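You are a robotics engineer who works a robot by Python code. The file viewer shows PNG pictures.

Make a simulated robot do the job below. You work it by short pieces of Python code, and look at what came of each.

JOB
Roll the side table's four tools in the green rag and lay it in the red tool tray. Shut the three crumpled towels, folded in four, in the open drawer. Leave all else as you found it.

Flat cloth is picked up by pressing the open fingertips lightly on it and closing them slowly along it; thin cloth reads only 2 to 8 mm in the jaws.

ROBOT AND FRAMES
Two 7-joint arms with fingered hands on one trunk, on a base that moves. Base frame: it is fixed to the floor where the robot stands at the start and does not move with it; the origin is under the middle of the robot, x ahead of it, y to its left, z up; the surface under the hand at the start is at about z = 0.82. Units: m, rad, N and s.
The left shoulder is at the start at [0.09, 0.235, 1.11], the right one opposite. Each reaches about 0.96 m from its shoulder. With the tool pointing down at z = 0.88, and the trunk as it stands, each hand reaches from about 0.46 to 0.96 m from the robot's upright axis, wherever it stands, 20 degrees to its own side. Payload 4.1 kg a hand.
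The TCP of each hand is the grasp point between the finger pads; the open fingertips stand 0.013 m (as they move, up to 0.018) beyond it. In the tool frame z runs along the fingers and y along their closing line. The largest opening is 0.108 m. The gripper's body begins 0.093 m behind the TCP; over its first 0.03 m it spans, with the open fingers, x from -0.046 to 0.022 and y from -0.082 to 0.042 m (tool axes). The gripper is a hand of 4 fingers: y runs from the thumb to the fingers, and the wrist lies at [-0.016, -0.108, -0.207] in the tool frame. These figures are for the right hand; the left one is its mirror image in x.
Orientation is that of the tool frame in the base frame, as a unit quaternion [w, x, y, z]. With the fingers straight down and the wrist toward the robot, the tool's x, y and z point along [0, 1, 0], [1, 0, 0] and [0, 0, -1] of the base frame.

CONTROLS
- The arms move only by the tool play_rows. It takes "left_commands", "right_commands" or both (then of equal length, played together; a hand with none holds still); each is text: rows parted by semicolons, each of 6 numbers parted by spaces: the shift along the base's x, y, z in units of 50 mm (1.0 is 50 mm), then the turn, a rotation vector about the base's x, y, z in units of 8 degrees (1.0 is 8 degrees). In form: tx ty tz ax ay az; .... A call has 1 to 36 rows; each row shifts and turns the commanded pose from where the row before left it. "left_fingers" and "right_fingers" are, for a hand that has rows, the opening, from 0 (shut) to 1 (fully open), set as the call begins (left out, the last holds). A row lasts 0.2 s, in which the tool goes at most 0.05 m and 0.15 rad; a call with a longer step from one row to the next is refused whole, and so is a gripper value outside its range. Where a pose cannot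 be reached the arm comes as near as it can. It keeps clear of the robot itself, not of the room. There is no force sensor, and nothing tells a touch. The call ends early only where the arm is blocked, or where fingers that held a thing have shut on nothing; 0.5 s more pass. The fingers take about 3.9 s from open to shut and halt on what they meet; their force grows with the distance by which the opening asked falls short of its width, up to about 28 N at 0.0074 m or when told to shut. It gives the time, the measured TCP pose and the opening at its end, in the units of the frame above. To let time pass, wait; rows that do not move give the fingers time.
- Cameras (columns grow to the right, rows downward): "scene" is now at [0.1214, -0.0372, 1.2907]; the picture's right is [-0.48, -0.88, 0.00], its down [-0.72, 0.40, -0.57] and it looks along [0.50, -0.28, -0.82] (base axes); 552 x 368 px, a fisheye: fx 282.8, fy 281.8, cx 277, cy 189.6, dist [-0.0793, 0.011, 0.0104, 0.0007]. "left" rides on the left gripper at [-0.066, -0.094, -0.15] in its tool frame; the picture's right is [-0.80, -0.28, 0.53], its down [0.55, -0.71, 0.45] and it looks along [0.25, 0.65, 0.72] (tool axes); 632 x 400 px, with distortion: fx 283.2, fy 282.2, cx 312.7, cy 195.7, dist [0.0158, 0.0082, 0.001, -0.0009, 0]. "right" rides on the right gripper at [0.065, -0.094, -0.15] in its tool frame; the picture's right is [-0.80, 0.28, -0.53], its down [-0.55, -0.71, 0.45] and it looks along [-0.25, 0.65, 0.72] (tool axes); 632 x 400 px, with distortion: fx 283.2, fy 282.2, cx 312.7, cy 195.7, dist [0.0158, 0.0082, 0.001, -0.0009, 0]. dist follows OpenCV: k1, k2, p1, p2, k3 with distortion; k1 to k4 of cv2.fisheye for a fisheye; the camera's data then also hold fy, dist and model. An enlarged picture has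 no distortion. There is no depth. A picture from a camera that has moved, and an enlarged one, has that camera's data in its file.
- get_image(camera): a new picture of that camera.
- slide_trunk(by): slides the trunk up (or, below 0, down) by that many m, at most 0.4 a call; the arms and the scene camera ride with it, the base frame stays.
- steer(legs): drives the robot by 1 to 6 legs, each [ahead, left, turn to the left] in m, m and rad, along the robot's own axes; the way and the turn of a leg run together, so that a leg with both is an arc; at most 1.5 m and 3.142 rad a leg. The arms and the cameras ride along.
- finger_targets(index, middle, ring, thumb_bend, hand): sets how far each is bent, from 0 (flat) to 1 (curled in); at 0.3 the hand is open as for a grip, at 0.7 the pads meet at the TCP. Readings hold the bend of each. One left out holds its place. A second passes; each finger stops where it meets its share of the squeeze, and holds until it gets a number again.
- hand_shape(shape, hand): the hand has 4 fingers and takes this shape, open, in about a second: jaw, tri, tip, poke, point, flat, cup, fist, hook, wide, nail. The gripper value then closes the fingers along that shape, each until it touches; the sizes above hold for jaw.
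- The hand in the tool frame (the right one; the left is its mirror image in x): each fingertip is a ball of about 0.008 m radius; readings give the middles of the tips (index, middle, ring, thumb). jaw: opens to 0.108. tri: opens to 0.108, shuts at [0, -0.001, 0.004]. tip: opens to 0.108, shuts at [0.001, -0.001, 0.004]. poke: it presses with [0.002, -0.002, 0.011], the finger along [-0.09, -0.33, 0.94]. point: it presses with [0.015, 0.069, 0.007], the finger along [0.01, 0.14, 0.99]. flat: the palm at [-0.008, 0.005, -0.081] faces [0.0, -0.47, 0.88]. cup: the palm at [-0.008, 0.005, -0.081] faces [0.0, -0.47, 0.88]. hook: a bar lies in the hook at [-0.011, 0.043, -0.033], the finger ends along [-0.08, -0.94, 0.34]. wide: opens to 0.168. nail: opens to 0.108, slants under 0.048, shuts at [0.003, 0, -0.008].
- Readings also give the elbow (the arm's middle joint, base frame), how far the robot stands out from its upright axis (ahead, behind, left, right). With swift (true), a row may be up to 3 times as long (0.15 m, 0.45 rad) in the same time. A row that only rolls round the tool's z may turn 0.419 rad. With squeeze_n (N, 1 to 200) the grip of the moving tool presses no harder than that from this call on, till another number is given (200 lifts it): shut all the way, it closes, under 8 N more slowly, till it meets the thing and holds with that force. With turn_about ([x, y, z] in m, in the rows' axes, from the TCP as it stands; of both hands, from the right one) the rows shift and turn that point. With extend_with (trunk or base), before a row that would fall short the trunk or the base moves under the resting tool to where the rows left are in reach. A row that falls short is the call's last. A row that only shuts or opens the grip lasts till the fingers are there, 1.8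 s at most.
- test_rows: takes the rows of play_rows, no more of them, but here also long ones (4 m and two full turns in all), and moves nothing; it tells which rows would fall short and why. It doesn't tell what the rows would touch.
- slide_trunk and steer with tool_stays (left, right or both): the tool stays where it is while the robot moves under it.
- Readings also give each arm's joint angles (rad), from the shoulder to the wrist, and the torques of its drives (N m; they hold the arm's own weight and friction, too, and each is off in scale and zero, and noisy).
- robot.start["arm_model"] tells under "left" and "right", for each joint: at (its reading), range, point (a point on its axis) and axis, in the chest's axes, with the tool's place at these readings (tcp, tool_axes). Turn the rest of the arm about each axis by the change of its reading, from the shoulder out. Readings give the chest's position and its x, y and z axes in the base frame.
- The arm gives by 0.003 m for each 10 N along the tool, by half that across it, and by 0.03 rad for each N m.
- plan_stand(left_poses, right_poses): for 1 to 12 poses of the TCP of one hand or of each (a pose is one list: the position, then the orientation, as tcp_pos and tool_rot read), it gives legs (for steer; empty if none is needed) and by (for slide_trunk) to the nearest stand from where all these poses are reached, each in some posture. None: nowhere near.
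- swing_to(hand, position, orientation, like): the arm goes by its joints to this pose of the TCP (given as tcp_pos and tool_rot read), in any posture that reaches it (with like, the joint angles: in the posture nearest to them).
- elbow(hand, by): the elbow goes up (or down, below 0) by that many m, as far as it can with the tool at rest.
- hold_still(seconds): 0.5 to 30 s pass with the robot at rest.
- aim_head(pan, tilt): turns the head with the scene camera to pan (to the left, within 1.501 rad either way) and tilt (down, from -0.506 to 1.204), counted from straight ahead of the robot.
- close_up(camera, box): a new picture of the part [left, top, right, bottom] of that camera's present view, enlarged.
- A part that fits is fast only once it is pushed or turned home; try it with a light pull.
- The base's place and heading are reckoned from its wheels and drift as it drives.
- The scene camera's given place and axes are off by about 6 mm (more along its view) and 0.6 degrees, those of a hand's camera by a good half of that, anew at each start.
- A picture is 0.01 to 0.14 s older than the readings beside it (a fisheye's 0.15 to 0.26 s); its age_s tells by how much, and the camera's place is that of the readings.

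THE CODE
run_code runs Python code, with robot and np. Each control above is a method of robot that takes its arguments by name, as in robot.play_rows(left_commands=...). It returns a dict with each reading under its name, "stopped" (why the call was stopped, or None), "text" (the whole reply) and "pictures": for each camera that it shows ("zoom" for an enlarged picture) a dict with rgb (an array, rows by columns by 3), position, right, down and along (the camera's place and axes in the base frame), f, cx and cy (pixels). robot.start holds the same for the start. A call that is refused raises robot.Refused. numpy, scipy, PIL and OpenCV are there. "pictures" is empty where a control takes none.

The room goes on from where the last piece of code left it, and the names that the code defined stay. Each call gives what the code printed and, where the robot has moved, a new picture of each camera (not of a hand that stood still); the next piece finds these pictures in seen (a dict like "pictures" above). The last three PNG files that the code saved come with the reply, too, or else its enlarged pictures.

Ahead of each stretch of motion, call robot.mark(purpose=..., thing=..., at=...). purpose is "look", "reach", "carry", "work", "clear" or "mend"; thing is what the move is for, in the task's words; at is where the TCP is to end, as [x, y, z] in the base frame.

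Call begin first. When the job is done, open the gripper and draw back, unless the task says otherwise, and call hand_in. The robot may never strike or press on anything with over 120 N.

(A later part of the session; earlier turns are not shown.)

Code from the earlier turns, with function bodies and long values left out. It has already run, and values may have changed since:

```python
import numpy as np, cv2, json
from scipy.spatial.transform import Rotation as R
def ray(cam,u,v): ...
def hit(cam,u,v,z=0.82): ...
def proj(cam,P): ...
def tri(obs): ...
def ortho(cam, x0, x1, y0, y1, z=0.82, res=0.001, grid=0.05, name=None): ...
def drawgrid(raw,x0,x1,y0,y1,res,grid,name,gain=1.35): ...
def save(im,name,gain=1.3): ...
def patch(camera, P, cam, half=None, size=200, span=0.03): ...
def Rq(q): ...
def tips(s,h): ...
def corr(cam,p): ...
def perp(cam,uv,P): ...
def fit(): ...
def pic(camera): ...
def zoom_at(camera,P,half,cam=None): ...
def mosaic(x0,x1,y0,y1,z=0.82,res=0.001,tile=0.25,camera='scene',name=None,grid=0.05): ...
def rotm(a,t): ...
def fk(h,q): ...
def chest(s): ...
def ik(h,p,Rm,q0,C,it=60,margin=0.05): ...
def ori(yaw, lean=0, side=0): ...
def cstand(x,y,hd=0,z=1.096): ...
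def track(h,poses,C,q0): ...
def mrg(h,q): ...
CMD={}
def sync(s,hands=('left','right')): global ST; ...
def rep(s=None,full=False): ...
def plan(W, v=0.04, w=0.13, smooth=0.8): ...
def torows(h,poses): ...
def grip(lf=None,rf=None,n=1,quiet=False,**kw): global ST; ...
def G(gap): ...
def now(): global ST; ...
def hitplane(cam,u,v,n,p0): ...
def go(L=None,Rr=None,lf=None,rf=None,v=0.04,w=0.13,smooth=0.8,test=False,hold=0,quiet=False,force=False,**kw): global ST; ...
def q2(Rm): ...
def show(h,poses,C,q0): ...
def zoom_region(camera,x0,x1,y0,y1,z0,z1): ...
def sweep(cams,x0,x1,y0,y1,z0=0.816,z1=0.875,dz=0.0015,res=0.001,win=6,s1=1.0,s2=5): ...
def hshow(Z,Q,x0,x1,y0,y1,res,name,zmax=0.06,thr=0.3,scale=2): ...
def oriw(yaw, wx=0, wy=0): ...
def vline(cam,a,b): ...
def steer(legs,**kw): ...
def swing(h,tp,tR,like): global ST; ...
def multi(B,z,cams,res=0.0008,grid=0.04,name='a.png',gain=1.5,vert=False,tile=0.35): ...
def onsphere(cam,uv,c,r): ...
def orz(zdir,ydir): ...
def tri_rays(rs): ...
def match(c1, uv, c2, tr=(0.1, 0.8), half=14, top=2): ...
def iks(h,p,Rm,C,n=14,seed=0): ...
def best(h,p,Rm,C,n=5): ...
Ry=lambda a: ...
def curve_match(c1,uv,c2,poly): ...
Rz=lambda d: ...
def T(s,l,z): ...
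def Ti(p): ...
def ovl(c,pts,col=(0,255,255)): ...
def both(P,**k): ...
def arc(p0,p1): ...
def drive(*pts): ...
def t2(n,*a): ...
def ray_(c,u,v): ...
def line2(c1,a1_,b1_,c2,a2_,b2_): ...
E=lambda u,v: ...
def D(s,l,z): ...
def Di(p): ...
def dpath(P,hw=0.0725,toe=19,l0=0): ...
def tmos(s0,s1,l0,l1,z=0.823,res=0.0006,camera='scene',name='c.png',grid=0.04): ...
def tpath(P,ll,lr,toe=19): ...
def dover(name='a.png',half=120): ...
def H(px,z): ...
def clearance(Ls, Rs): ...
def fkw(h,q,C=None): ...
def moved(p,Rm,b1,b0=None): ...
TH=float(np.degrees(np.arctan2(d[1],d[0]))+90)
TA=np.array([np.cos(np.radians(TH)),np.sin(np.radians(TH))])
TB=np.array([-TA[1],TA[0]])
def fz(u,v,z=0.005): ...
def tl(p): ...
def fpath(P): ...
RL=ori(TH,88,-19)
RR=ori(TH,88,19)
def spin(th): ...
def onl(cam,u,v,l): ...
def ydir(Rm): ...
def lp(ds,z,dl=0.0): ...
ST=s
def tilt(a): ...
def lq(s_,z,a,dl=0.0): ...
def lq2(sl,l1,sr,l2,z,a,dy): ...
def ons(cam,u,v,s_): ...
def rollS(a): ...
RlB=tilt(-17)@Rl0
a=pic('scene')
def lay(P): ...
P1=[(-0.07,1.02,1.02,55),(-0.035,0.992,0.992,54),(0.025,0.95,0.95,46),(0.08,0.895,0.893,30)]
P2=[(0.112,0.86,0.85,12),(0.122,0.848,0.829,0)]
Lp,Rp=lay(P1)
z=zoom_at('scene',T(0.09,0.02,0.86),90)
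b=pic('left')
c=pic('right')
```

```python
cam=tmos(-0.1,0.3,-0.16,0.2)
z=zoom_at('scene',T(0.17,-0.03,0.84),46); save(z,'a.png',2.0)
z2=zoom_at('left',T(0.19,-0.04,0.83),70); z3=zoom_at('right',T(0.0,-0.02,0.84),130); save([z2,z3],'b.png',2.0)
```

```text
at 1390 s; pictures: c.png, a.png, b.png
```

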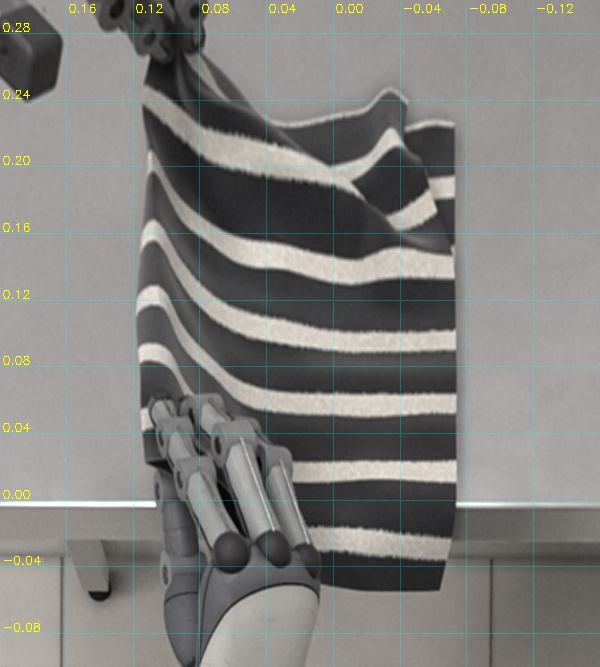

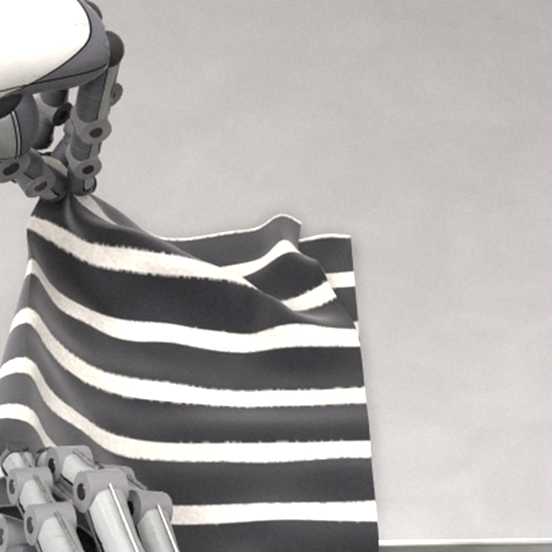

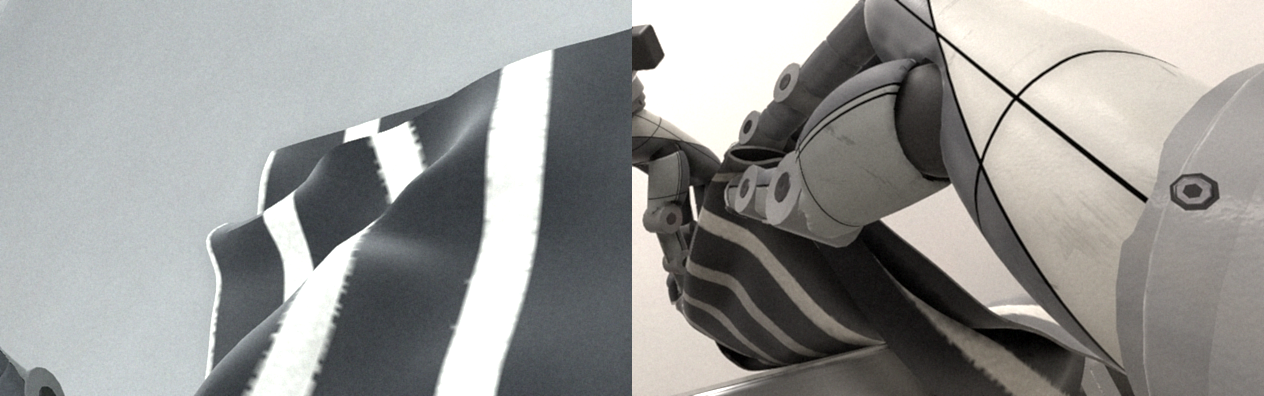

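```python
Lp=[(T(0.197,0.102,0.866),RlB),(T(0.197,0.108,0.846),RlB)]
Rp=[(T(-0.022,0.104,0.857),rollS(14)@RR),(T(-0.022,0.114,0.830),RR)]
go(Lp,Rp,v=0.014)
cam=tmos(-0.1,0.3,-0.16,0.2)
b=pic('left'); c=pic('right'); save([b,c],'b.png',1.5)
```

```text
l [0.4794, -0.0543, 0.8466] err [-1.3, -0.6, 0.6] 0.3deg gap 0.0 q [1.25, 0.64, -1.77, 0.9, -0.15, 0.18, 1.58] elb [0.09, 0.22, 1.14]
r [0.2629, -0.0268, 0.83] err [-0.4, -0.6, 0.0] 0.1deg gap 0.0 q [0.71, 0.09, -1.5, 1.19, 1.55, 1.42, -0.95] elb [-0.08, -0.34, 0.92]
t 1392.5 stopped None base [-0.3852, -0.0869, -0.111] chest z 1.2146
at 1393 s; pictures: scene, right, left, c.png, b.png
```

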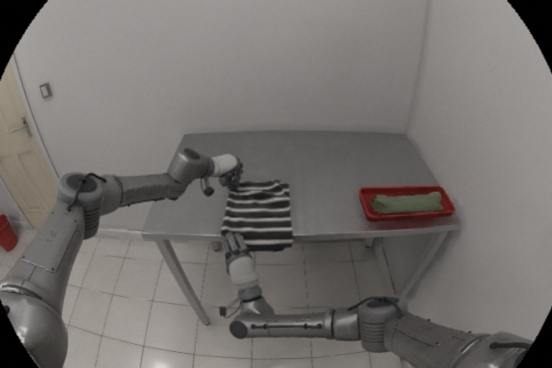

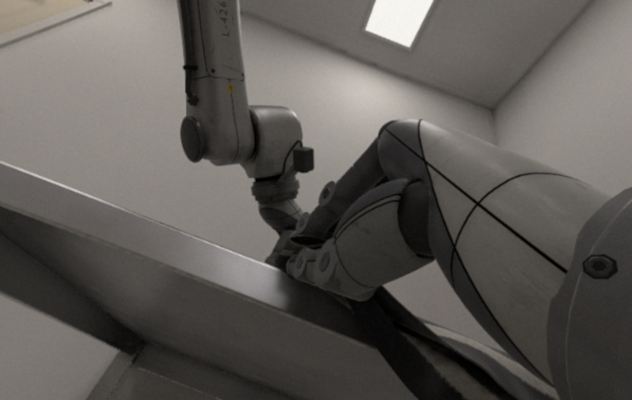

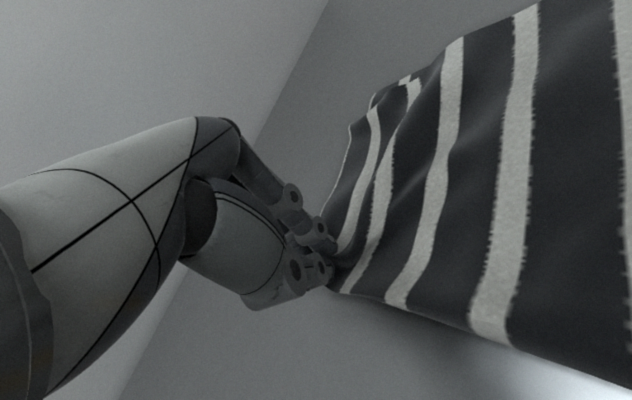

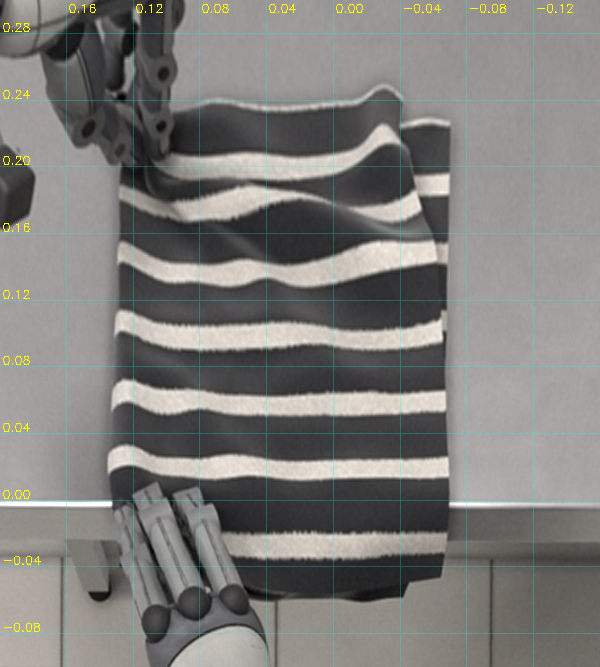

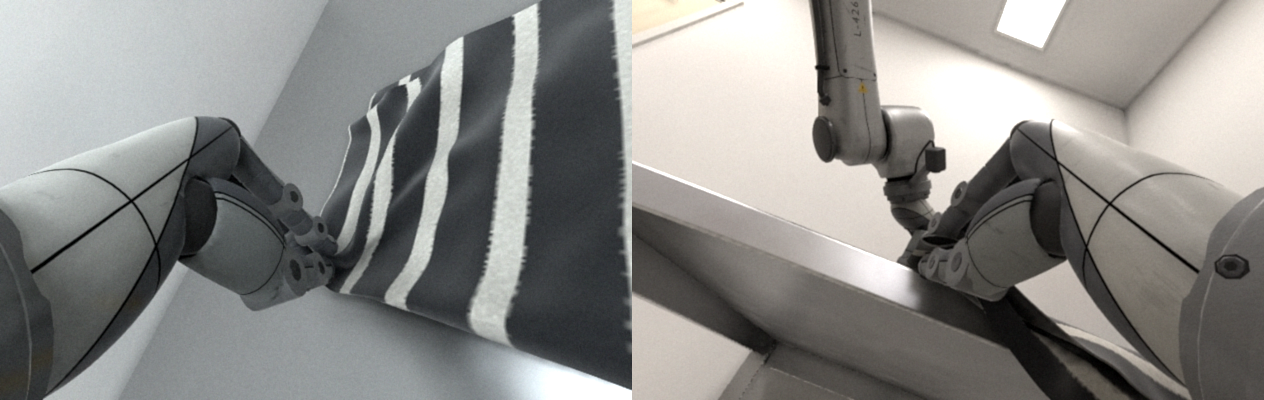

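```python
robot.mark(purpose='clear',thing='black striped towel',at=T(-0.045,0.114,0.803).tolist())
Lp=[(T(0.197,0.108,0.846),RlB),(T(0.197,0.110,0.875),RlB,0.008),(T(0.193,0.114,0.905),RlB,0.012)]
Rp=[(T(-0.022,0.114,0.818),RR,0.002),(T(-0.022,0.114,0.808),RR,0.0025),(T(-0.024,0.114,0.802),RR,0.002)]
go(Lp,Rp,lf=G(0.034),rf=G(0.085),smooth=0.5)
cam=tmos(-0.1,0.3,-0.16,0.2)
b=pic('left'); c=pic('right'); save([b,c],'b.png',1.5)
```

```text
l [0.4762, -0.0479, 0.9054] err [-1.1, -0.6, 0.4] 0.3deg gap 0.0312 q [1.38, 0.74, -1.87, 1.04, -0.15, 0.15, 1.68] elb [0.1, 0.24, 1.2]
r [0.2613, -0.0263, 0.8023] err [-0.0, -0.3, 0.3] 0.1deg gap 0.084 q [0.68, 0.03, -1.52, 1.03, 1.52, 1.44, -0.85] elb [-0.1, -0.32, 0.91]
t 1396.8 stopped None base [-0.3852, -0.0869, -0.111] chest z 1.2146
at 1397 s; pictures: scene, right, left, c.png, b.png
```

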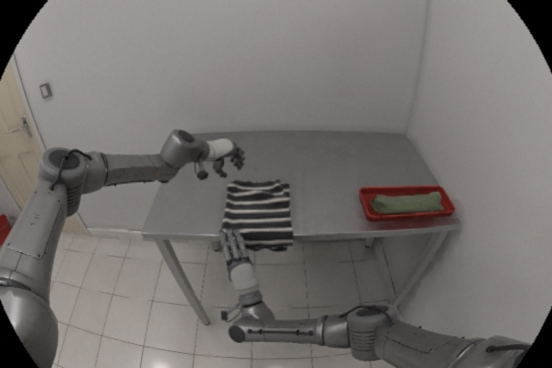

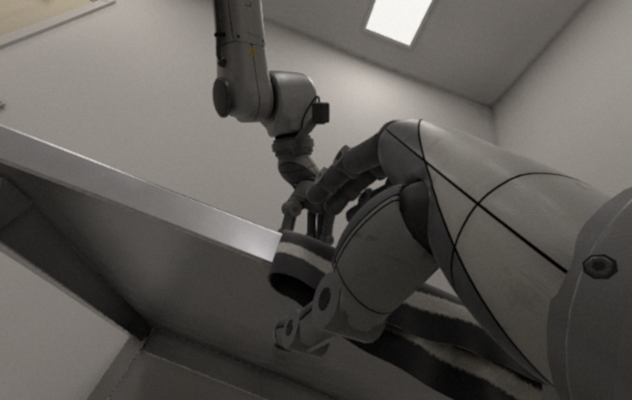

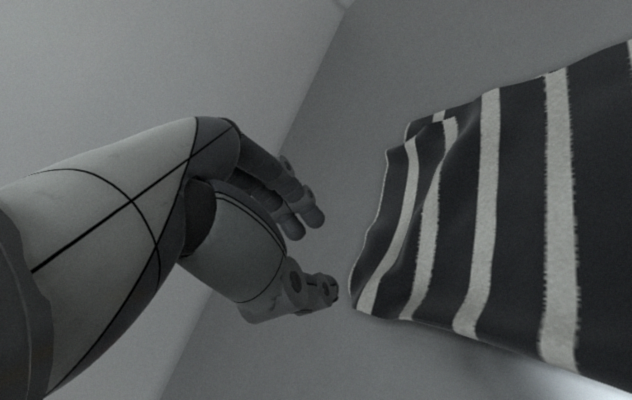

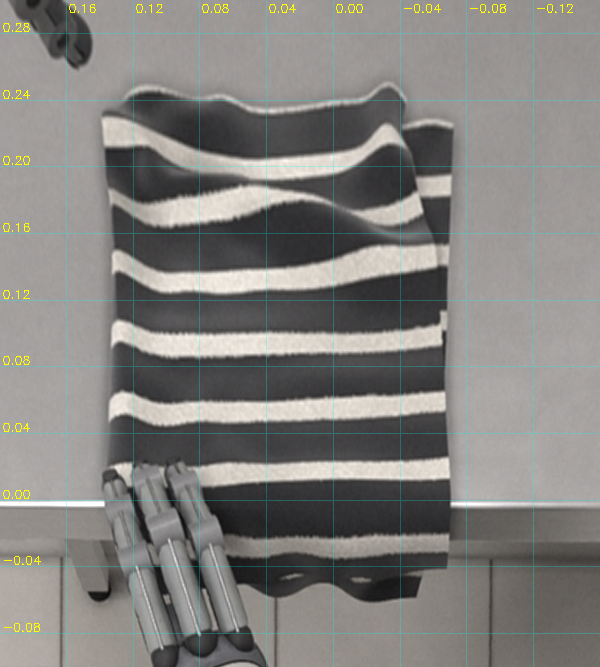

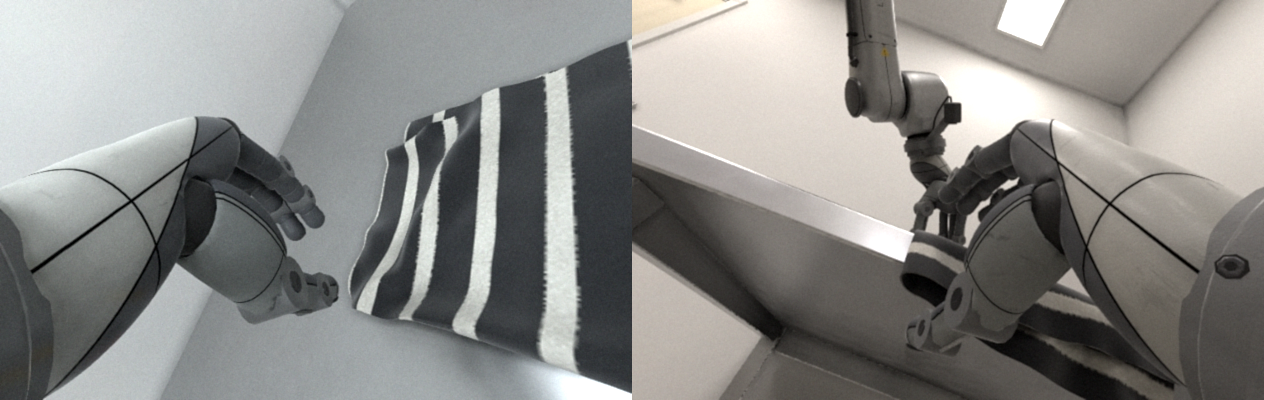

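```python
print(Ti(tips(ST,'right')[0]),Ti(tips(ST,'right')[1]),Ti(tips(ST,'right')[2]),Ti(tips(ST,'right')[3]))
R70=ori(TH,70,19)
pk=np.array([-0.002,-0.002,0.011])
def pokeP(s_,l,z,Rm): return T(s_,l,z)-Rm@pk
Lp=[(T(0.195,0.085,0.915),RlB),(pokeP(0.205,-0.03,0.895,RlB),RlB),(pokeP(0.205,-0.061,0.862,RlB),RlB)]
Rp=[(T(-0.058,0.108,0.802),RR),(T(-0.062,0.02,0.805),ori(TH,78,19)),(T(-0.045,-0.032,0.805),R70)]
print(go(Lp,Rp,v=0.025,test=True))
show('right',Rp+[(T(0.018,-0.032,0.79),R70)],chest(ST),np.array(ST['right_joint angles']))
show('left',Lp,chest(ST),np.array(ST['left_joint angles']))
```

```text
[-0.0194  0.1231  0.8524] [-0.0157  0.1062  0.8509] [-0.013   0.0869  0.853 ] [-0.0225  0.1081  0.7515]
11 rows: every row is in reach
True
r [ 0.23 -0.03  0.8 ] err 0.000 [ 0.63  0.08 -1.53  1.16  1.48  1.46 -0.92] elb [-0.11 -0.34  0.9 ]
r [ 0.21 -0.12  0.8 ] err 0.000 [ 0.58  0.37 -1.45  1.57  1.62  1.32 -1.02] elb [-0.13 -0.45  0.91]
r [ 0.23 -0.17  0.8 ] err 0.000 [ 0.58  0.52 -1.39  1.72  1.78  1.22 -1.04] elb [-0.13 -0.5   0.93]
r [ 0.29 -0.18  0.79] err 0.000 [ 0.65  0.44 -1.36  1.49  1.78  1.15 -0.89] elb [-0.1  -0.47  0.94]
l [ 0.48 -0.08  0.92] err 0.000 [ 1.43  0.67 -1.92  1.   -0.13  0.15  1.73] elb [0.11 0.22 1.21]
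l [ 0.47 -0.19  0.91] err 0.000 [ 1.49  0.42 -2.05  0.82 -0.05  0.12  1.84] elb [0.12 0.12 1.2 ]
l [ 0.47 -0.22  0.87] err 0.000 [ 1.43  0.3  -2.04  0.67 -0.03  0.14  1.82] elb [0.11 0.09 1.16]
at 1397 s; pictures: scene
```

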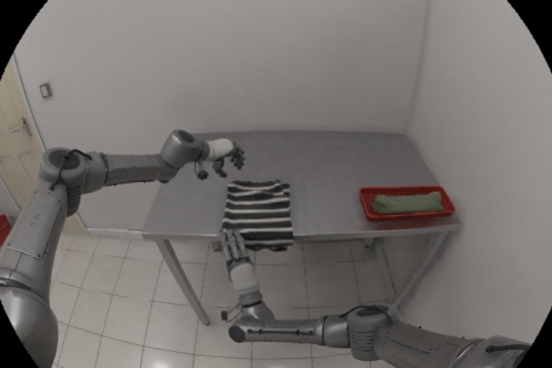

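```python
robot.mark(purpose='reach',thing='black striped towel: even out its two layers',at=pokeP(0.205,-0.061,0.862,RlB).tolist())
ST=robot.hand_shape(shape='poke',hand='left')
go(Lp,Rp,v=0.025)
rep(full=True)
cam=tmos(-0.1,0.3,-0.16,0.2)
b=pic('left'); c=pic('right'); save([b,c],'b.png',1.5)
z=zoom_at('scene',T(-0.01,0.03,0.80),48); save(z,'a.png',2.0)
```

```text
l [0.4694, -0.2229, 0.8736] err [-1.6, -0.7, 0.3] 0.3deg gap 0.0 q [1.44, 0.33, -2.04, 0.74, -0.01, 0.1, 1.79] elb [0.11, 0.09, 1.17]
r [0.2259, -0.1695, 0.8056] err [-0.2, -0.2, 0.6] 0.3deg gap 0.084 q [0.63, 0.52, -1.46, 1.73, 1.82, 1.29, -1.03] elb [-0.12, -0.5, 0.94]
t 1402.0 stopped None base [-0.3852, -0.0869, -0.111] chest z 1.2154
l [0.4694, -0.2229, 0.8736] err [-1.6, -0.7, 0.3] 0.3deg gap 0.0 q [1.44, 0.33, -2.04, 0.74, -0.01, 0.1, 1.79] elb [0.11, 0.09, 1.17]
   tips [[-0.0036, -0.0023, 0.0033], [0.0096, -0.0037, -0.0497], [0.0264, -0.0084, -0.059], [-0.0052, -0.004, -0.0446]] bend [0.71, 0.93, 0.95, 1.0] tq [30.37, 6.74, 4.51, -2.62, 0.87, -0.36, 0.04]
r [0.2259, -0.1695, 0.8056] err [-0.2, -0.2, 0.6] 0.3deg gap 0.084 q [0.63, 0.52, -1.46, 1.73, 1.82, 1.29, -1.03] elb [-0.12, -0.5, 0.94]
   tips [[0.0079, 0.0502, 0.0056], [-0.0093, 0.0489, 0.0037], [-0.0284, 0.051, -0.0001], [-0.0063, -0.0507, 0.0014]] bend [0.38, 0.38, 0.39, 0.4] tq [14.8, 3.3, 6.47, 5.14, -1.4, 0.54, 0.09]
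t 1402.0 stopped None base [-0.3852, -0.0869, -0.111] chest z 1.2154
at 1402 s; pictures: scene, right, left, c.png, b.png, a.png
```

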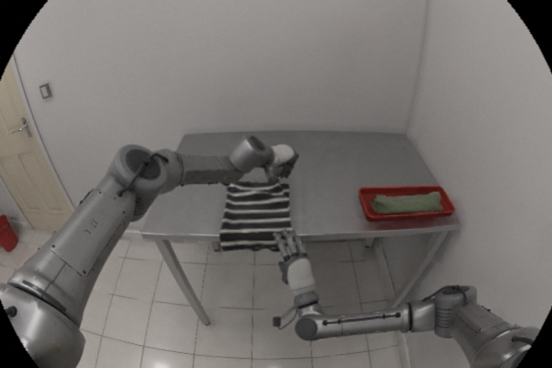

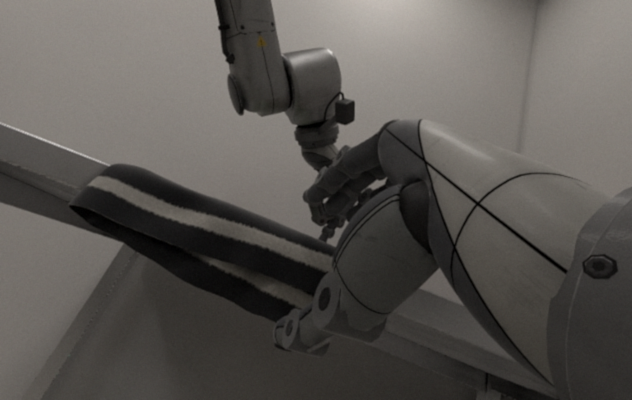

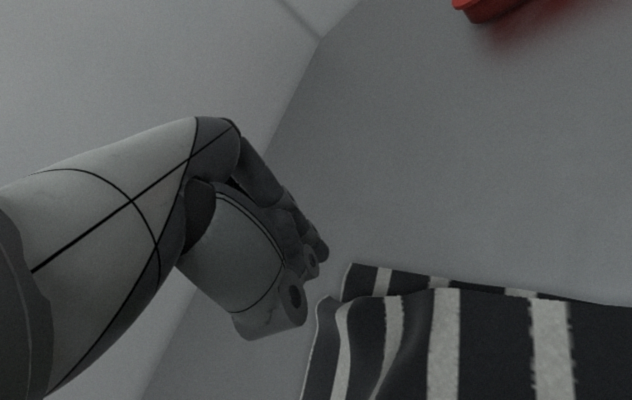

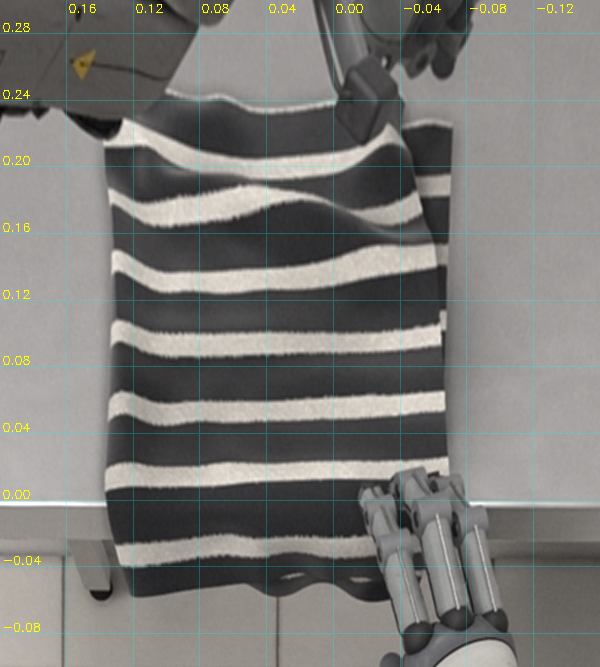

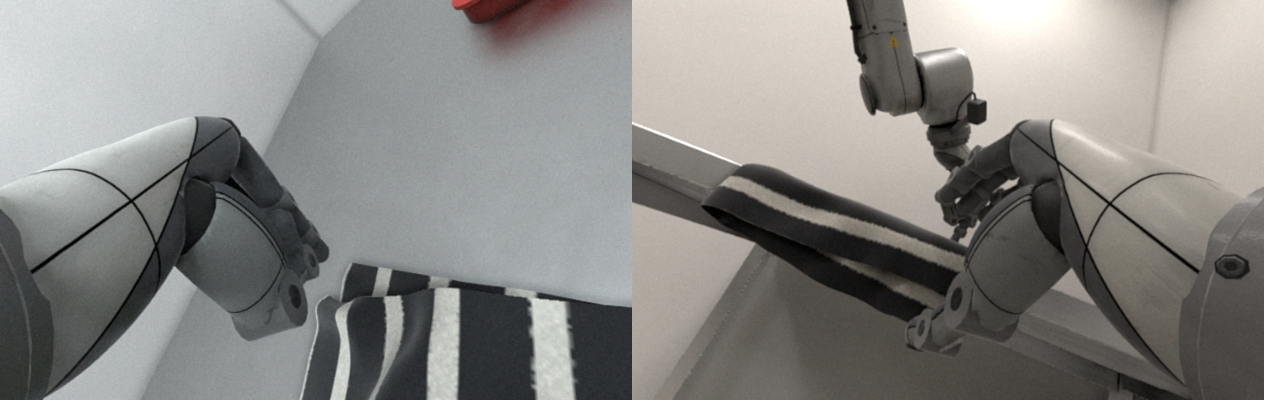

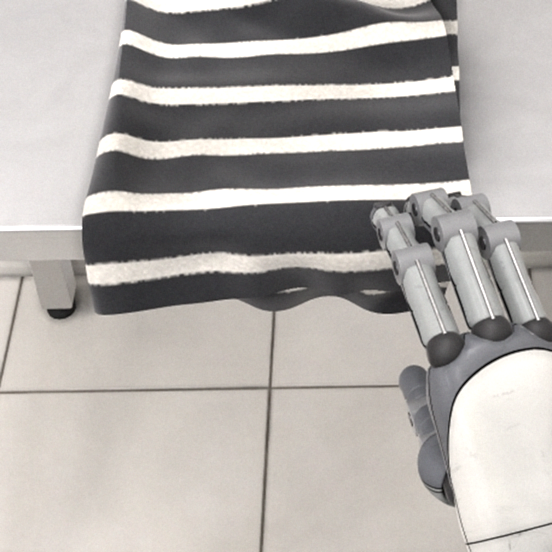

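```python
print('lower far corner',Ti(hit(b,352,263,0.822)),' stripe1 hem',Ti(hit(b,385,268,0.822)),'stripe2',Ti(hit(b,440,277,0.822)),'stripe3',Ti(hit(b,520,289,0.822)))
for nm,(u,v) in {'fold hem':(69,206),'top hem mid':(200,254),'top hem right':(315,294),'low hem mid':(185,278),'low hem right':(272,320)}.items():
    print(nm,[Ti(ons(c,u,v,s_)) for s_ in(-0.015,-0.03)])
print(Ti(tips(ST,'left')[0]))
print([Ti(p) for p in tips(ST,'right')])
z=zoom_at('left',T(0.2,-0.06,0.823),60); 
im=z['rgb'].copy()
for P_ in [T(0.205,-0.061,0.822),T(0.21,-0.063,0.822)]:
    u,v=proj(z,P_)[0]; cv2.circle(im,(int(u),int(v)),4,(255,0,0),-1)
save([im,zoom_at('right',T(-0.02,0.0,0.78),110)],'b.png',2.0)
```

```text
lower far corner [ 0.2214 -0.0727  0.822 ]  stripe1 hem [ 0.1867 -0.0717  0.822 ] stripe2 [ 0.145  -0.0701  0.822 ] stripe3 [ 0.1053 -0.0692  0.822 ]
fold hem [array([-0.3149,  0.2482,  0.7806]), array([-0.3288,  0.236 ,  0.7801])]
top hem mid [array([-0.3053,  0.1514,  0.782 ]), array([-0.3199,  0.1459,  0.7814])]
top hem right [array([-0.2967,  0.0641,  0.7853]), array([-0.3119,  0.0647,  0.7845])]
low hem mid [array([-0.3055,  0.1529,  0.7637]), array([-0.32  ,  0.1473,  0.7644])]
low hem right [array([-0.2989,  0.0863,  0.759 ]), array([-0.3139,  0.0854,  0.76  ])]
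[ 0.1995 -0.0623  0.8691]
[array([-0.0255, -0.0231,  0.8519]), array([-0.0224, -0.04  ,  0.8494]), array([-0.0193, -0.0593,  0.8504]), array([-0.0593, -0.0377,  0.7568])]
at 1402 s; pictures: b.png
```

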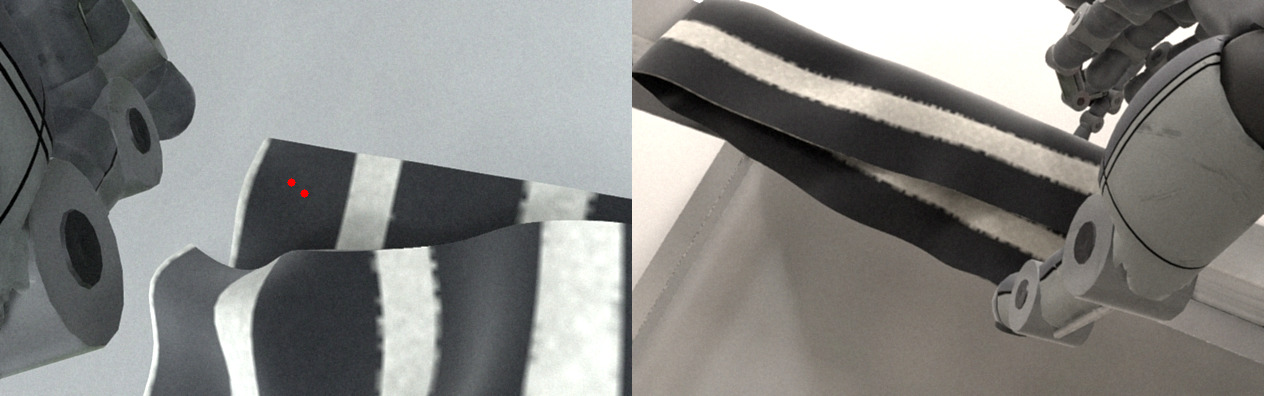

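```python
robot.mark(purpose='work',thing='black striped towel: even out its two layers',at=T(-0.017,-0.03,0.781).tolist())
p0=CMD['left'][0].copy(); dl=np.array([*(0.003*TA+0.001*TB),0])
Lp=[(p0+dl*0.5+[0,0,-0.015],RlB),(p0+dl+[0,0,-0.034],RlB),(p0+dl+[0,0,-0.0425],RlB,0.003)]
Rp=[(T(-0.04,-0.031,0.794),R70,0.004),(T(0.016,-0.03,0.793),R70,0.012),(T(0.017,-0.03,0.7812),R70,0.003)]
go(Lp,Rp,rf=G(0.095),smooth=0.5,hold=1)
rep(full=True)
print(Ti(tips(ST,'left')[0])); print([Ti(p) for p in tips(ST,'right')])
cam=tmos(-0.1,0.3,-0.16,0.2)
save([zoom_at('left',T(0.2,-0.06,0.823),80),zoom_at('right',T(0.0,-0.02,0.80),130)],'b.png',2.0)
```

```text
l [0.4731, -0.2222, 0.8317] err [-1.0, -0.7, 0.9] 0.3deg gap 0.0 q [1.34, 0.25, -1.98, 0.57, 0.01, 0.15, 1.69] elb [0.1, 0.08, 1.12]
r [0.2877, -0.1727, 0.7819] err [-0.3, 0.7, 0.7] 0.3deg gap 0.0946 q [0.68, 0.43, -1.44, 1.47, 1.81, 1.22, -0.88] elb [-0.09, -0.47, 0.94]
t 1404.8 stopped None base [-0.3852, -0.0869, -0.111] chest z 1.2143
l [0.4731, -0.2222, 0.8317] err [-1.0, -0.7, 0.9] 0.3deg gap 0.0 q [1.34, 0.25, -1.98, 0.57, 0.01, 0.15, 1.69] elb [0.1, 0.08, 1.12]
   tips [[-0.0036, -0.0023, 0.0033], [0.0096, -0.0037, -0.0497], [0.0264, -0.0084, -0.059], [-0.0052, -0.004, -0.0446]] bend [0.71, 0.93, 0.95, 1.0] tq [29.53, 6.18, 3.01, -1.35, 0.63, -0.2, 0.1]
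r [0.2877, -0.1727, 0.7819] err [-0.3, 0.7, 0.7] 0.3deg gap 0.0946 q [0.68, 0.43, -1.44, 1.47, 1.81, 1.22, -0.88] elb [-0.09, -0.47, 0.94]
   tips [[0.0083, 0.055, 0.0048], [-0.0099, 0.0551, 0.0036], [-0.0278, 0.0551, 0.0006], [-0.007, -0.0545, 0.0021]] bend [0.35, 0.35, 0.35, 0.36] tq [16.57, 3.71, 6.19, 4.89, -1.24, 0.59, 0.05]
t 1404.8 stopped None base [-0.3852, -0.0869, -0.111] chest z 1.2143
[ 0.2031 -0.0613  0.8272]
[array([ 0.0371, -0.0201,  0.833 ]), array([ 0.0416, -0.0377,  0.8315]), array([ 0.0443, -0.0556,  0.8304]), array([ 0.0021, -0.0352,  0.7292])]
at 1405 s; pictures: scene, right, left, c.png, b.png
```

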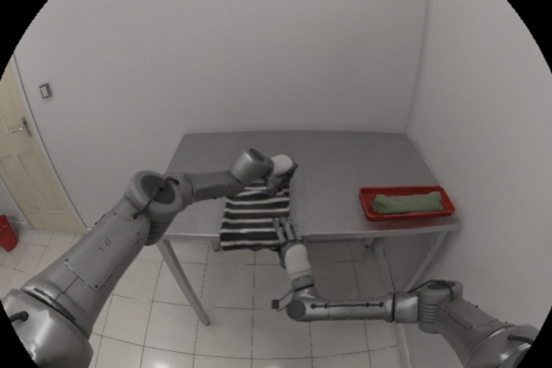

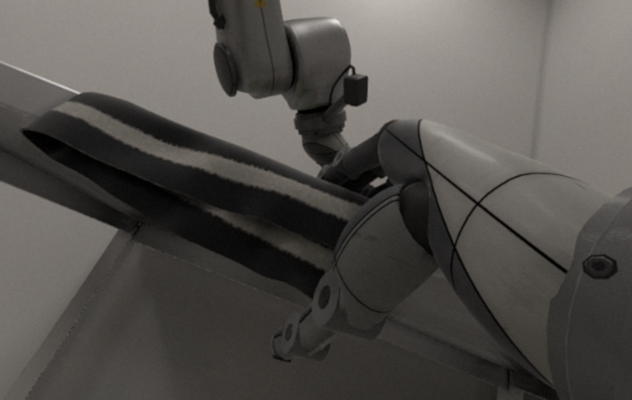

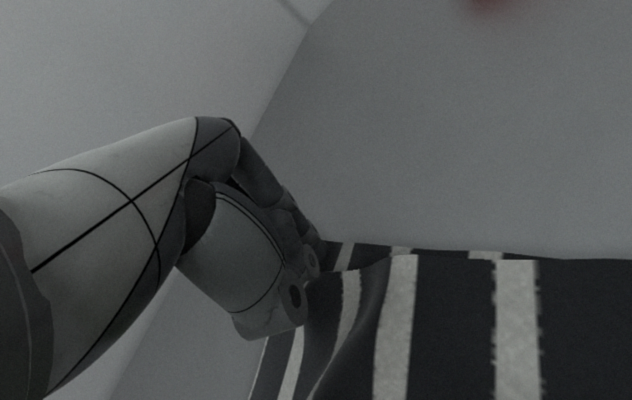

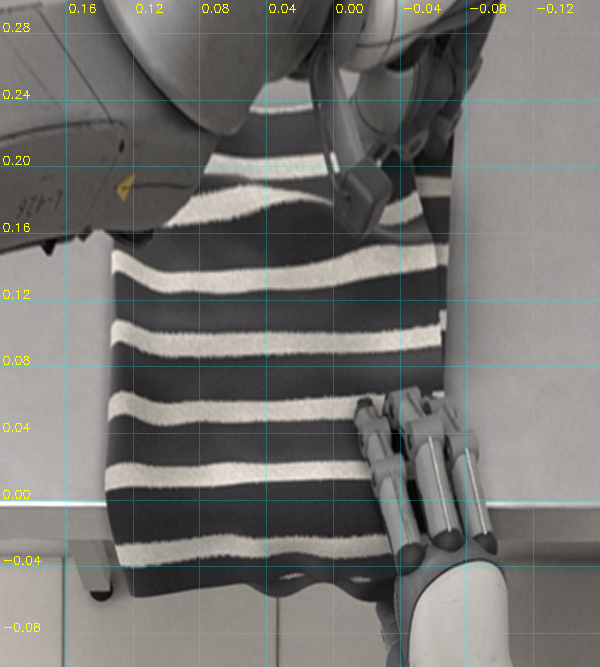

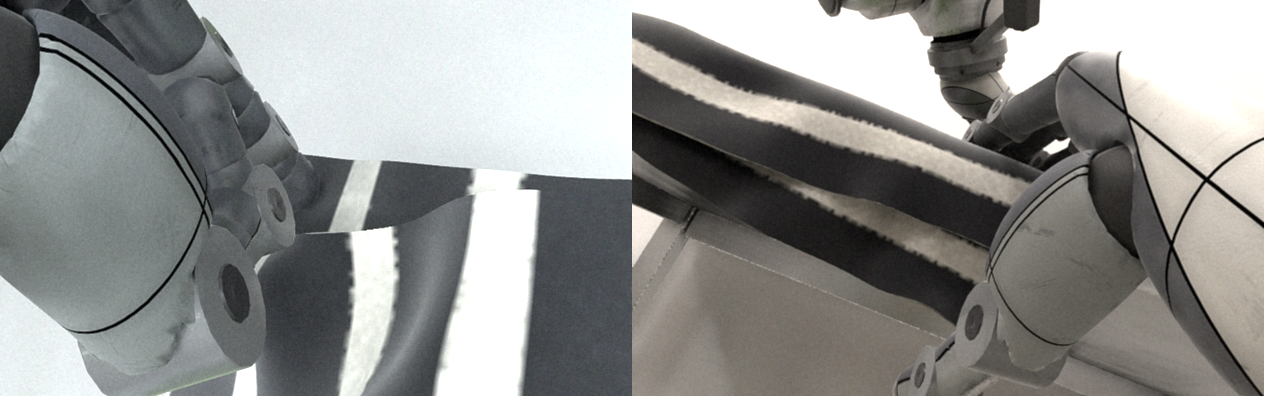

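```python
pl=CMD['left'][0]+np.array([0,0,-0.0015])
Lp=[(pl,RlB),(pl,RlB)]
Rp=[(T(0.017,-0.03,0.7795),R70,0.001),(T(-0.002,-0.03,0.7795),R70,0.004)]
go(Lp,Rp,smooth=0.3,hold=0)
rep(full=True)
print(Ti(tips(ST,'left')[0])); print([Ti(p) for p in tips(ST,'right')])
cam=tmos(-0.1,0.3,-0.16,0.2)
save([zoom_at('left',T(0.15,-0.06,0.823),110),zoom_at('right',T(-0.01,0.02,0.79),150)],'b.png',2.0)
```

```text
l [0.4733, -0.2224, 0.8317] err [-0.8, -0.9, 2.4] 0.3deg gap 0.0 q [1.34, 0.24, -1.98, 0.56, 0.01, 0.16, 1.68] elb [0.09, 0.07, 1.12]
r [0.2685, -0.1713, 0.7804] err [-0.6, 0.2, 0.9] 0.4deg gap 0.0946 q [0.67, 0.45, -1.46, 1.52, 1.81, 1.25, -0.91] elb [-0.1, -0.47, 0.94]
t 1406.8 stopped None base [-0.3852, -0.0869, -0.111] chest z 1.2146
l [0.4733, -0.2224, 0.8317] err [-0.8, -0.9, 2.4] 0.3deg gap 0.0 q [1.34, 0.24, -1.98, 0.56, 0.01, 0.16, 1.68] elb [0.09, 0.07, 1.12]
   tips [[-0.0019, 0.0028, 0.0041], [0.0096, -0.0037, -0.0497], [0.0264, -0.0084, -0.059], [-0.006, -0.0028, -0.0451]] bend [0.71, 0.93, 0.95, 1.0] tq [27.65, 5.34, 3.03, -1.64, 0.69, -0.17, -0.01]
r [0.2685, -0.1713, 0.7804] err [-0.6, 0.2, 0.9] 0.4deg gap 0.0946 q [0.67, 0.45, -1.46, 1.52, 1.81, 1.25, -0.91] elb [-0.1, -0.47, 0.94]
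   tips [[0.0083, 0.055, 0.0048], [-0.0101, 0.0555, 0.0042], [-0.0282, 0.0559, 0.0007], [-0.007, -0.0545, 0.0021]] bend [0.35, 0.34, 0.35, 0.36] tq [15.36, 2.99, 6.05, 4.72, -1.32, 0.61, 0.14]
t 1406.8 stopped None base [-0.3852, -0.0869, -0.111] chest z 1.2146
[ 0.2079 -0.0642  0.8282]
[array([ 0.0178, -0.0206,  0.8315]), array([ 0.023 , -0.0382,  0.8302]), array([ 0.0255, -0.0564,  0.8297]), array([-0.0171, -0.0357,  0.7277])]
at 1407 s; pictures: scene, right, c.png, b.png
```

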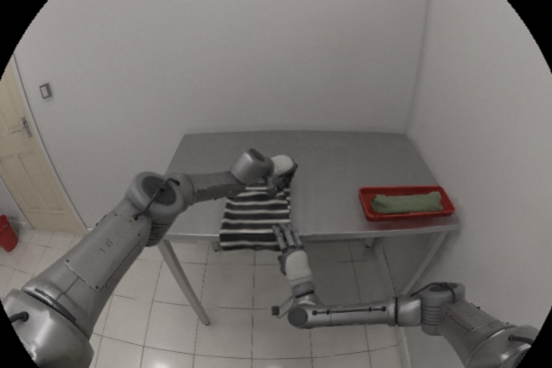

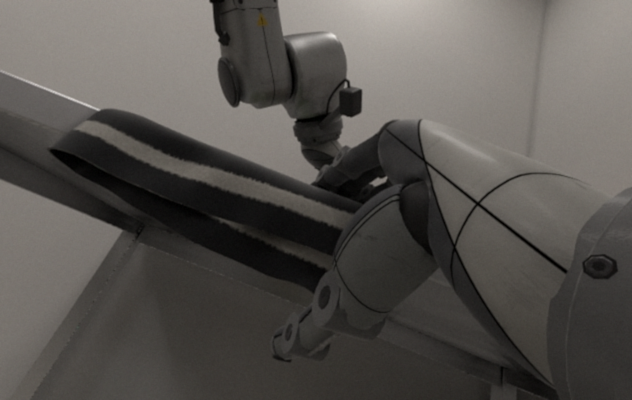

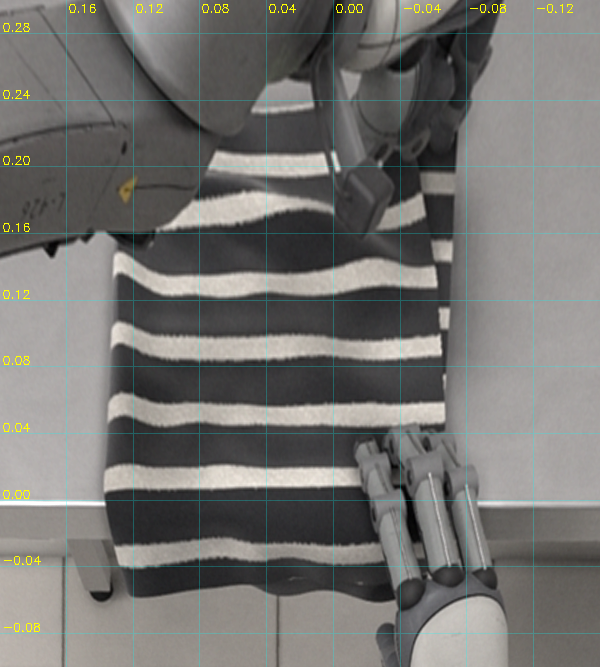

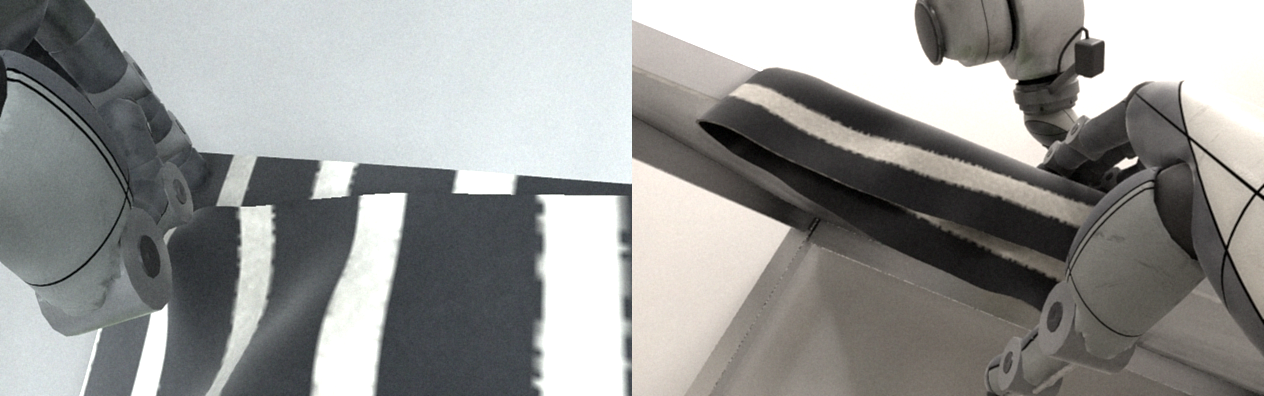

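```python
Rp=[(T(-0.002,-0.03,0.7772),R70,0.001),(T(-0.023,-0.03,0.7772),R70,0.004)]
go(None,Rp,smooth=0.3,hold=0)
rep(full=True)
print(Ti(tips(ST,'left')[0])); print([Ti(p) for p in tips(ST,'right')])
cam=tmos(-0.1,0.3,-0.16,0.2)
save([zoom_at('left',T(0.15,-0.06,0.823),110),zoom_at('right',T(-0.01,0.02,0.79),150)],'b.png',2.0)
```

```text
l [0.4726, -0.2224, 0.8317] err [-1.5, -0.9, 2.4] 0.3deg gap 0.0 q [1.34, 0.24, -1.98, 0.56, 0.01, 0.16, 1.69] elb [0.09, 0.07, 1.12]
r [0.2484, -0.1686, 0.7792] err [0.2, 0.8, 2.0] 0.4deg gap 0.0942 q [0.64, 0.46, -1.46, 1.57, 1.79, 1.27, -0.94] elb [-0.11, -0.48, 0.94]
t 1409.2 stopped None base [-0.3852, -0.0869, -0.111] chest z 1.2146
l [0.4726, -0.2224, 0.8317] err [-1.5, -0.9, 2.4] 0.3deg gap 0.0 q [1.34, 0.24, -1.98, 0.56, 0.01, 0.16, 1.69] elb [0.09, 0.07, 1.12]
   tips [[-0.0016, -0.0004, 0.003], [0.0096, -0.0037, -0.0497], [0.0264, -0.0084, -0.059], [-0.006, -0.0028, -0.0451]] bend [0.71, 0.93, 0.95, 1.0] tq [28.38, 5.82, 2.81, -2.2, 0.72, -0.36, 0.01]
r [0.2484, -0.1686, 0.7792] err [0.2, 0.8, 2.0] 0.4deg gap 0.0942 q [0.64, 0.46, -1.46, 1.57, 1.79, 1.27, -0.94] elb [-0.11, -0.48, 0.94]
   tips [[0.0072, 0.0549, 0.0042], [-0.0096, 0.0548, 0.0036], [-0.0282, 0.0559, 0.0007], [-0.007, -0.0545, 0.0021]] bend [0.35, 0.35, 0.35, 0.36] tq [13.23, 3.42, 4.82, 4.39, -0.55, 0.05, 0.05]
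t 1409.2 stopped None base [-0.3852, -0.0869, -0.111] chest z 1.2146
[ 0.2051 -0.0616  0.8284]
[array([-0.0028, -0.0211,  0.8303]), array([ 0.0017, -0.0372,  0.8286]), array([ 0.0051, -0.0557,  0.8285]), array([-0.0372, -0.035 ,  0.7264])]
at 1409 s; pictures: scene, right, c.png, b.png
```

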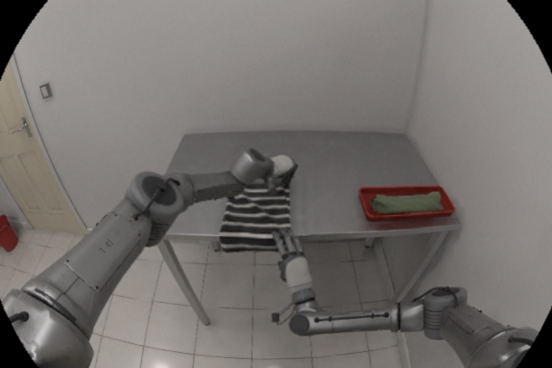

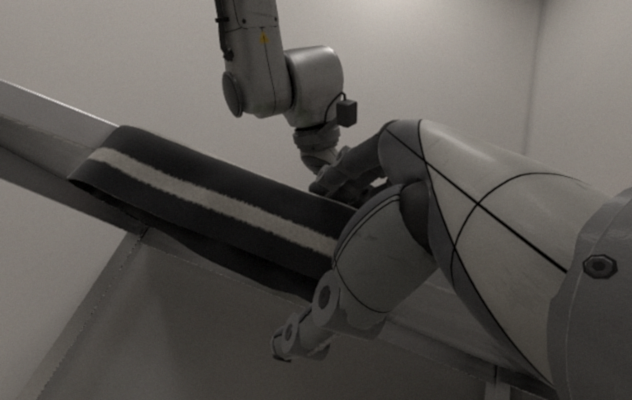

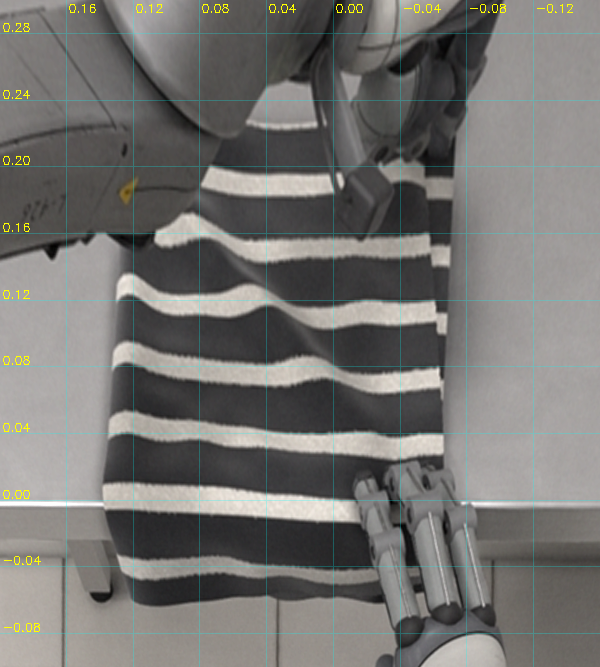

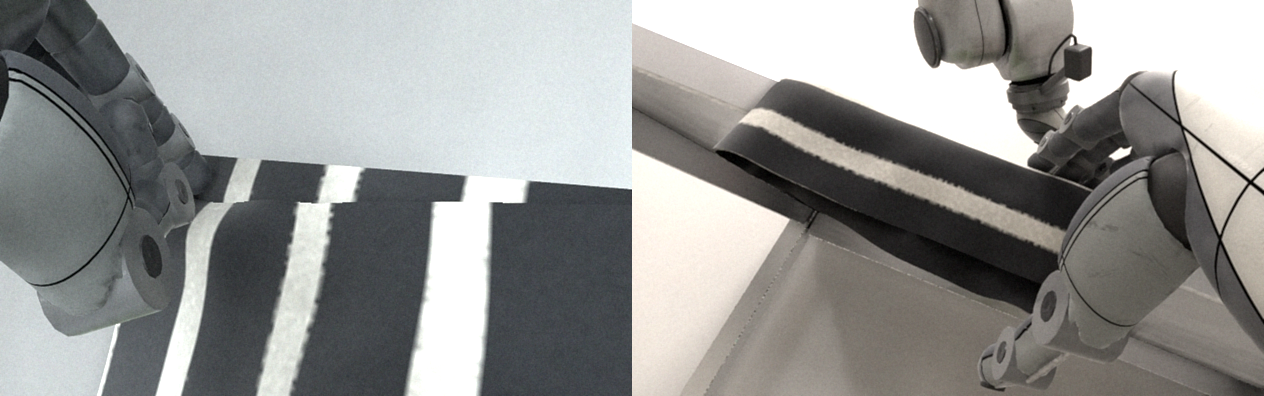

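```python
c=pic('right')
for nm,(u,v) in {'fold hem':(68,179),'top hem mid':(200,233),'top hem right':(322,285),'low hem mid':(190,249),'low hem right':(300,296)}.items():
    print(nm,[ons(c,u,v,s_) for s_ in(-0.01,-0.025)])
ll,lr=0.108,-0.03
print(np.round(RL,3))
from scipy.spatial.transform import Slerp
sl=Slerp([0,1],R.from_matrix([RlB,RL]))
pl=CMD['left'][0]
Lp=[(pl+[0,0,0.03],RlB,0.012),(T(0.17,-0.02,0.92),sl(0.1).as_matrix()),(T(0.04,0.07,0.93),sl(0.55).as_matrix()),(T(-0.06,0.108,0.875),sl(0.92).as_matrix()),(T(-0.08,ll,0.80),RL)]
Rp=[(T(-0.023,-0.03,0.789),R70,0.005),(T(-0.03,-0.03,0.792),ori(TH,76,19)),(T(-0.04,lr,0.792),RR),(T(-0.045,lr,0.791),RR),(T(-0.045,lr,0.79),RR)]
print(go(Lp,Rp,v=0.035,test=True))
show('left',Lp+[(T(0.002,ll,0.79),RL)],chest(ST),np.array(ST['left_joint angles']))
```

```text
fold hem [array([-0.01  ,  0.1383,  0.7691]), array([-0.025 ,  0.1266,  0.7674])]
top hem mid [array([-0.01  ,  0.0437,  0.7674]), array([-0.025 ,  0.0392,  0.7658])]
top hem right [array([-0.01  , -0.046 ,  0.7651]), array([-0.025 , -0.0438,  0.7637])]
low hem mid [array([-0.01  ,  0.0445,  0.7555]), array([-0.025 ,  0.0399,  0.7548])]
low hem right [array([-0.01  , -0.0345,  0.7534]), array([-0.025 , -0.0332,  0.7529])]
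[[ 0.417  0.035  0.908]
 [ 0.909 -0.003 -0.417]
 [-0.011  0.999 -0.033]]
18 rows: every row is in reach
True
l [ 0.47 -0.22  0.86] err 0.000 [ 1.39  0.27 -2.03  0.6   0.01  0.17  1.76] elb [0.1  0.08 1.14]
l [ 0.44 -0.18  0.92] err 0.000 [ 1.4   0.59 -1.83  1.16 -0.15 -0.15  1.74] elb [0.11 0.19 1.19]
l [ 0.32 -0.08  0.93] err 0.000 [ 0.52  0.72 -0.86  1.6  -1.33 -0.33  2.03] elb [-0.06  0.33  0.97]
l [ 0.22 -0.03  0.88] err 0.000 [ 0.22  0.63 -0.79  1.49 -2.18 -0.89  2.75] elb [-0.16  0.33  0.91]
l [ 0.2  -0.03  0.8 ] err 0.000 [ 0.26  0.52 -0.94  1.17 -2.23 -1.24  2.87] elb [-0.15  0.29  0.89]
l [ 0.29 -0.03  0.79] err 0.000 [ 0.62  0.48 -1.45  0.82 -1.74 -1.49  2.95] elb [-0.04  0.24  0.93]
at 1409 s; pictures: scene
```

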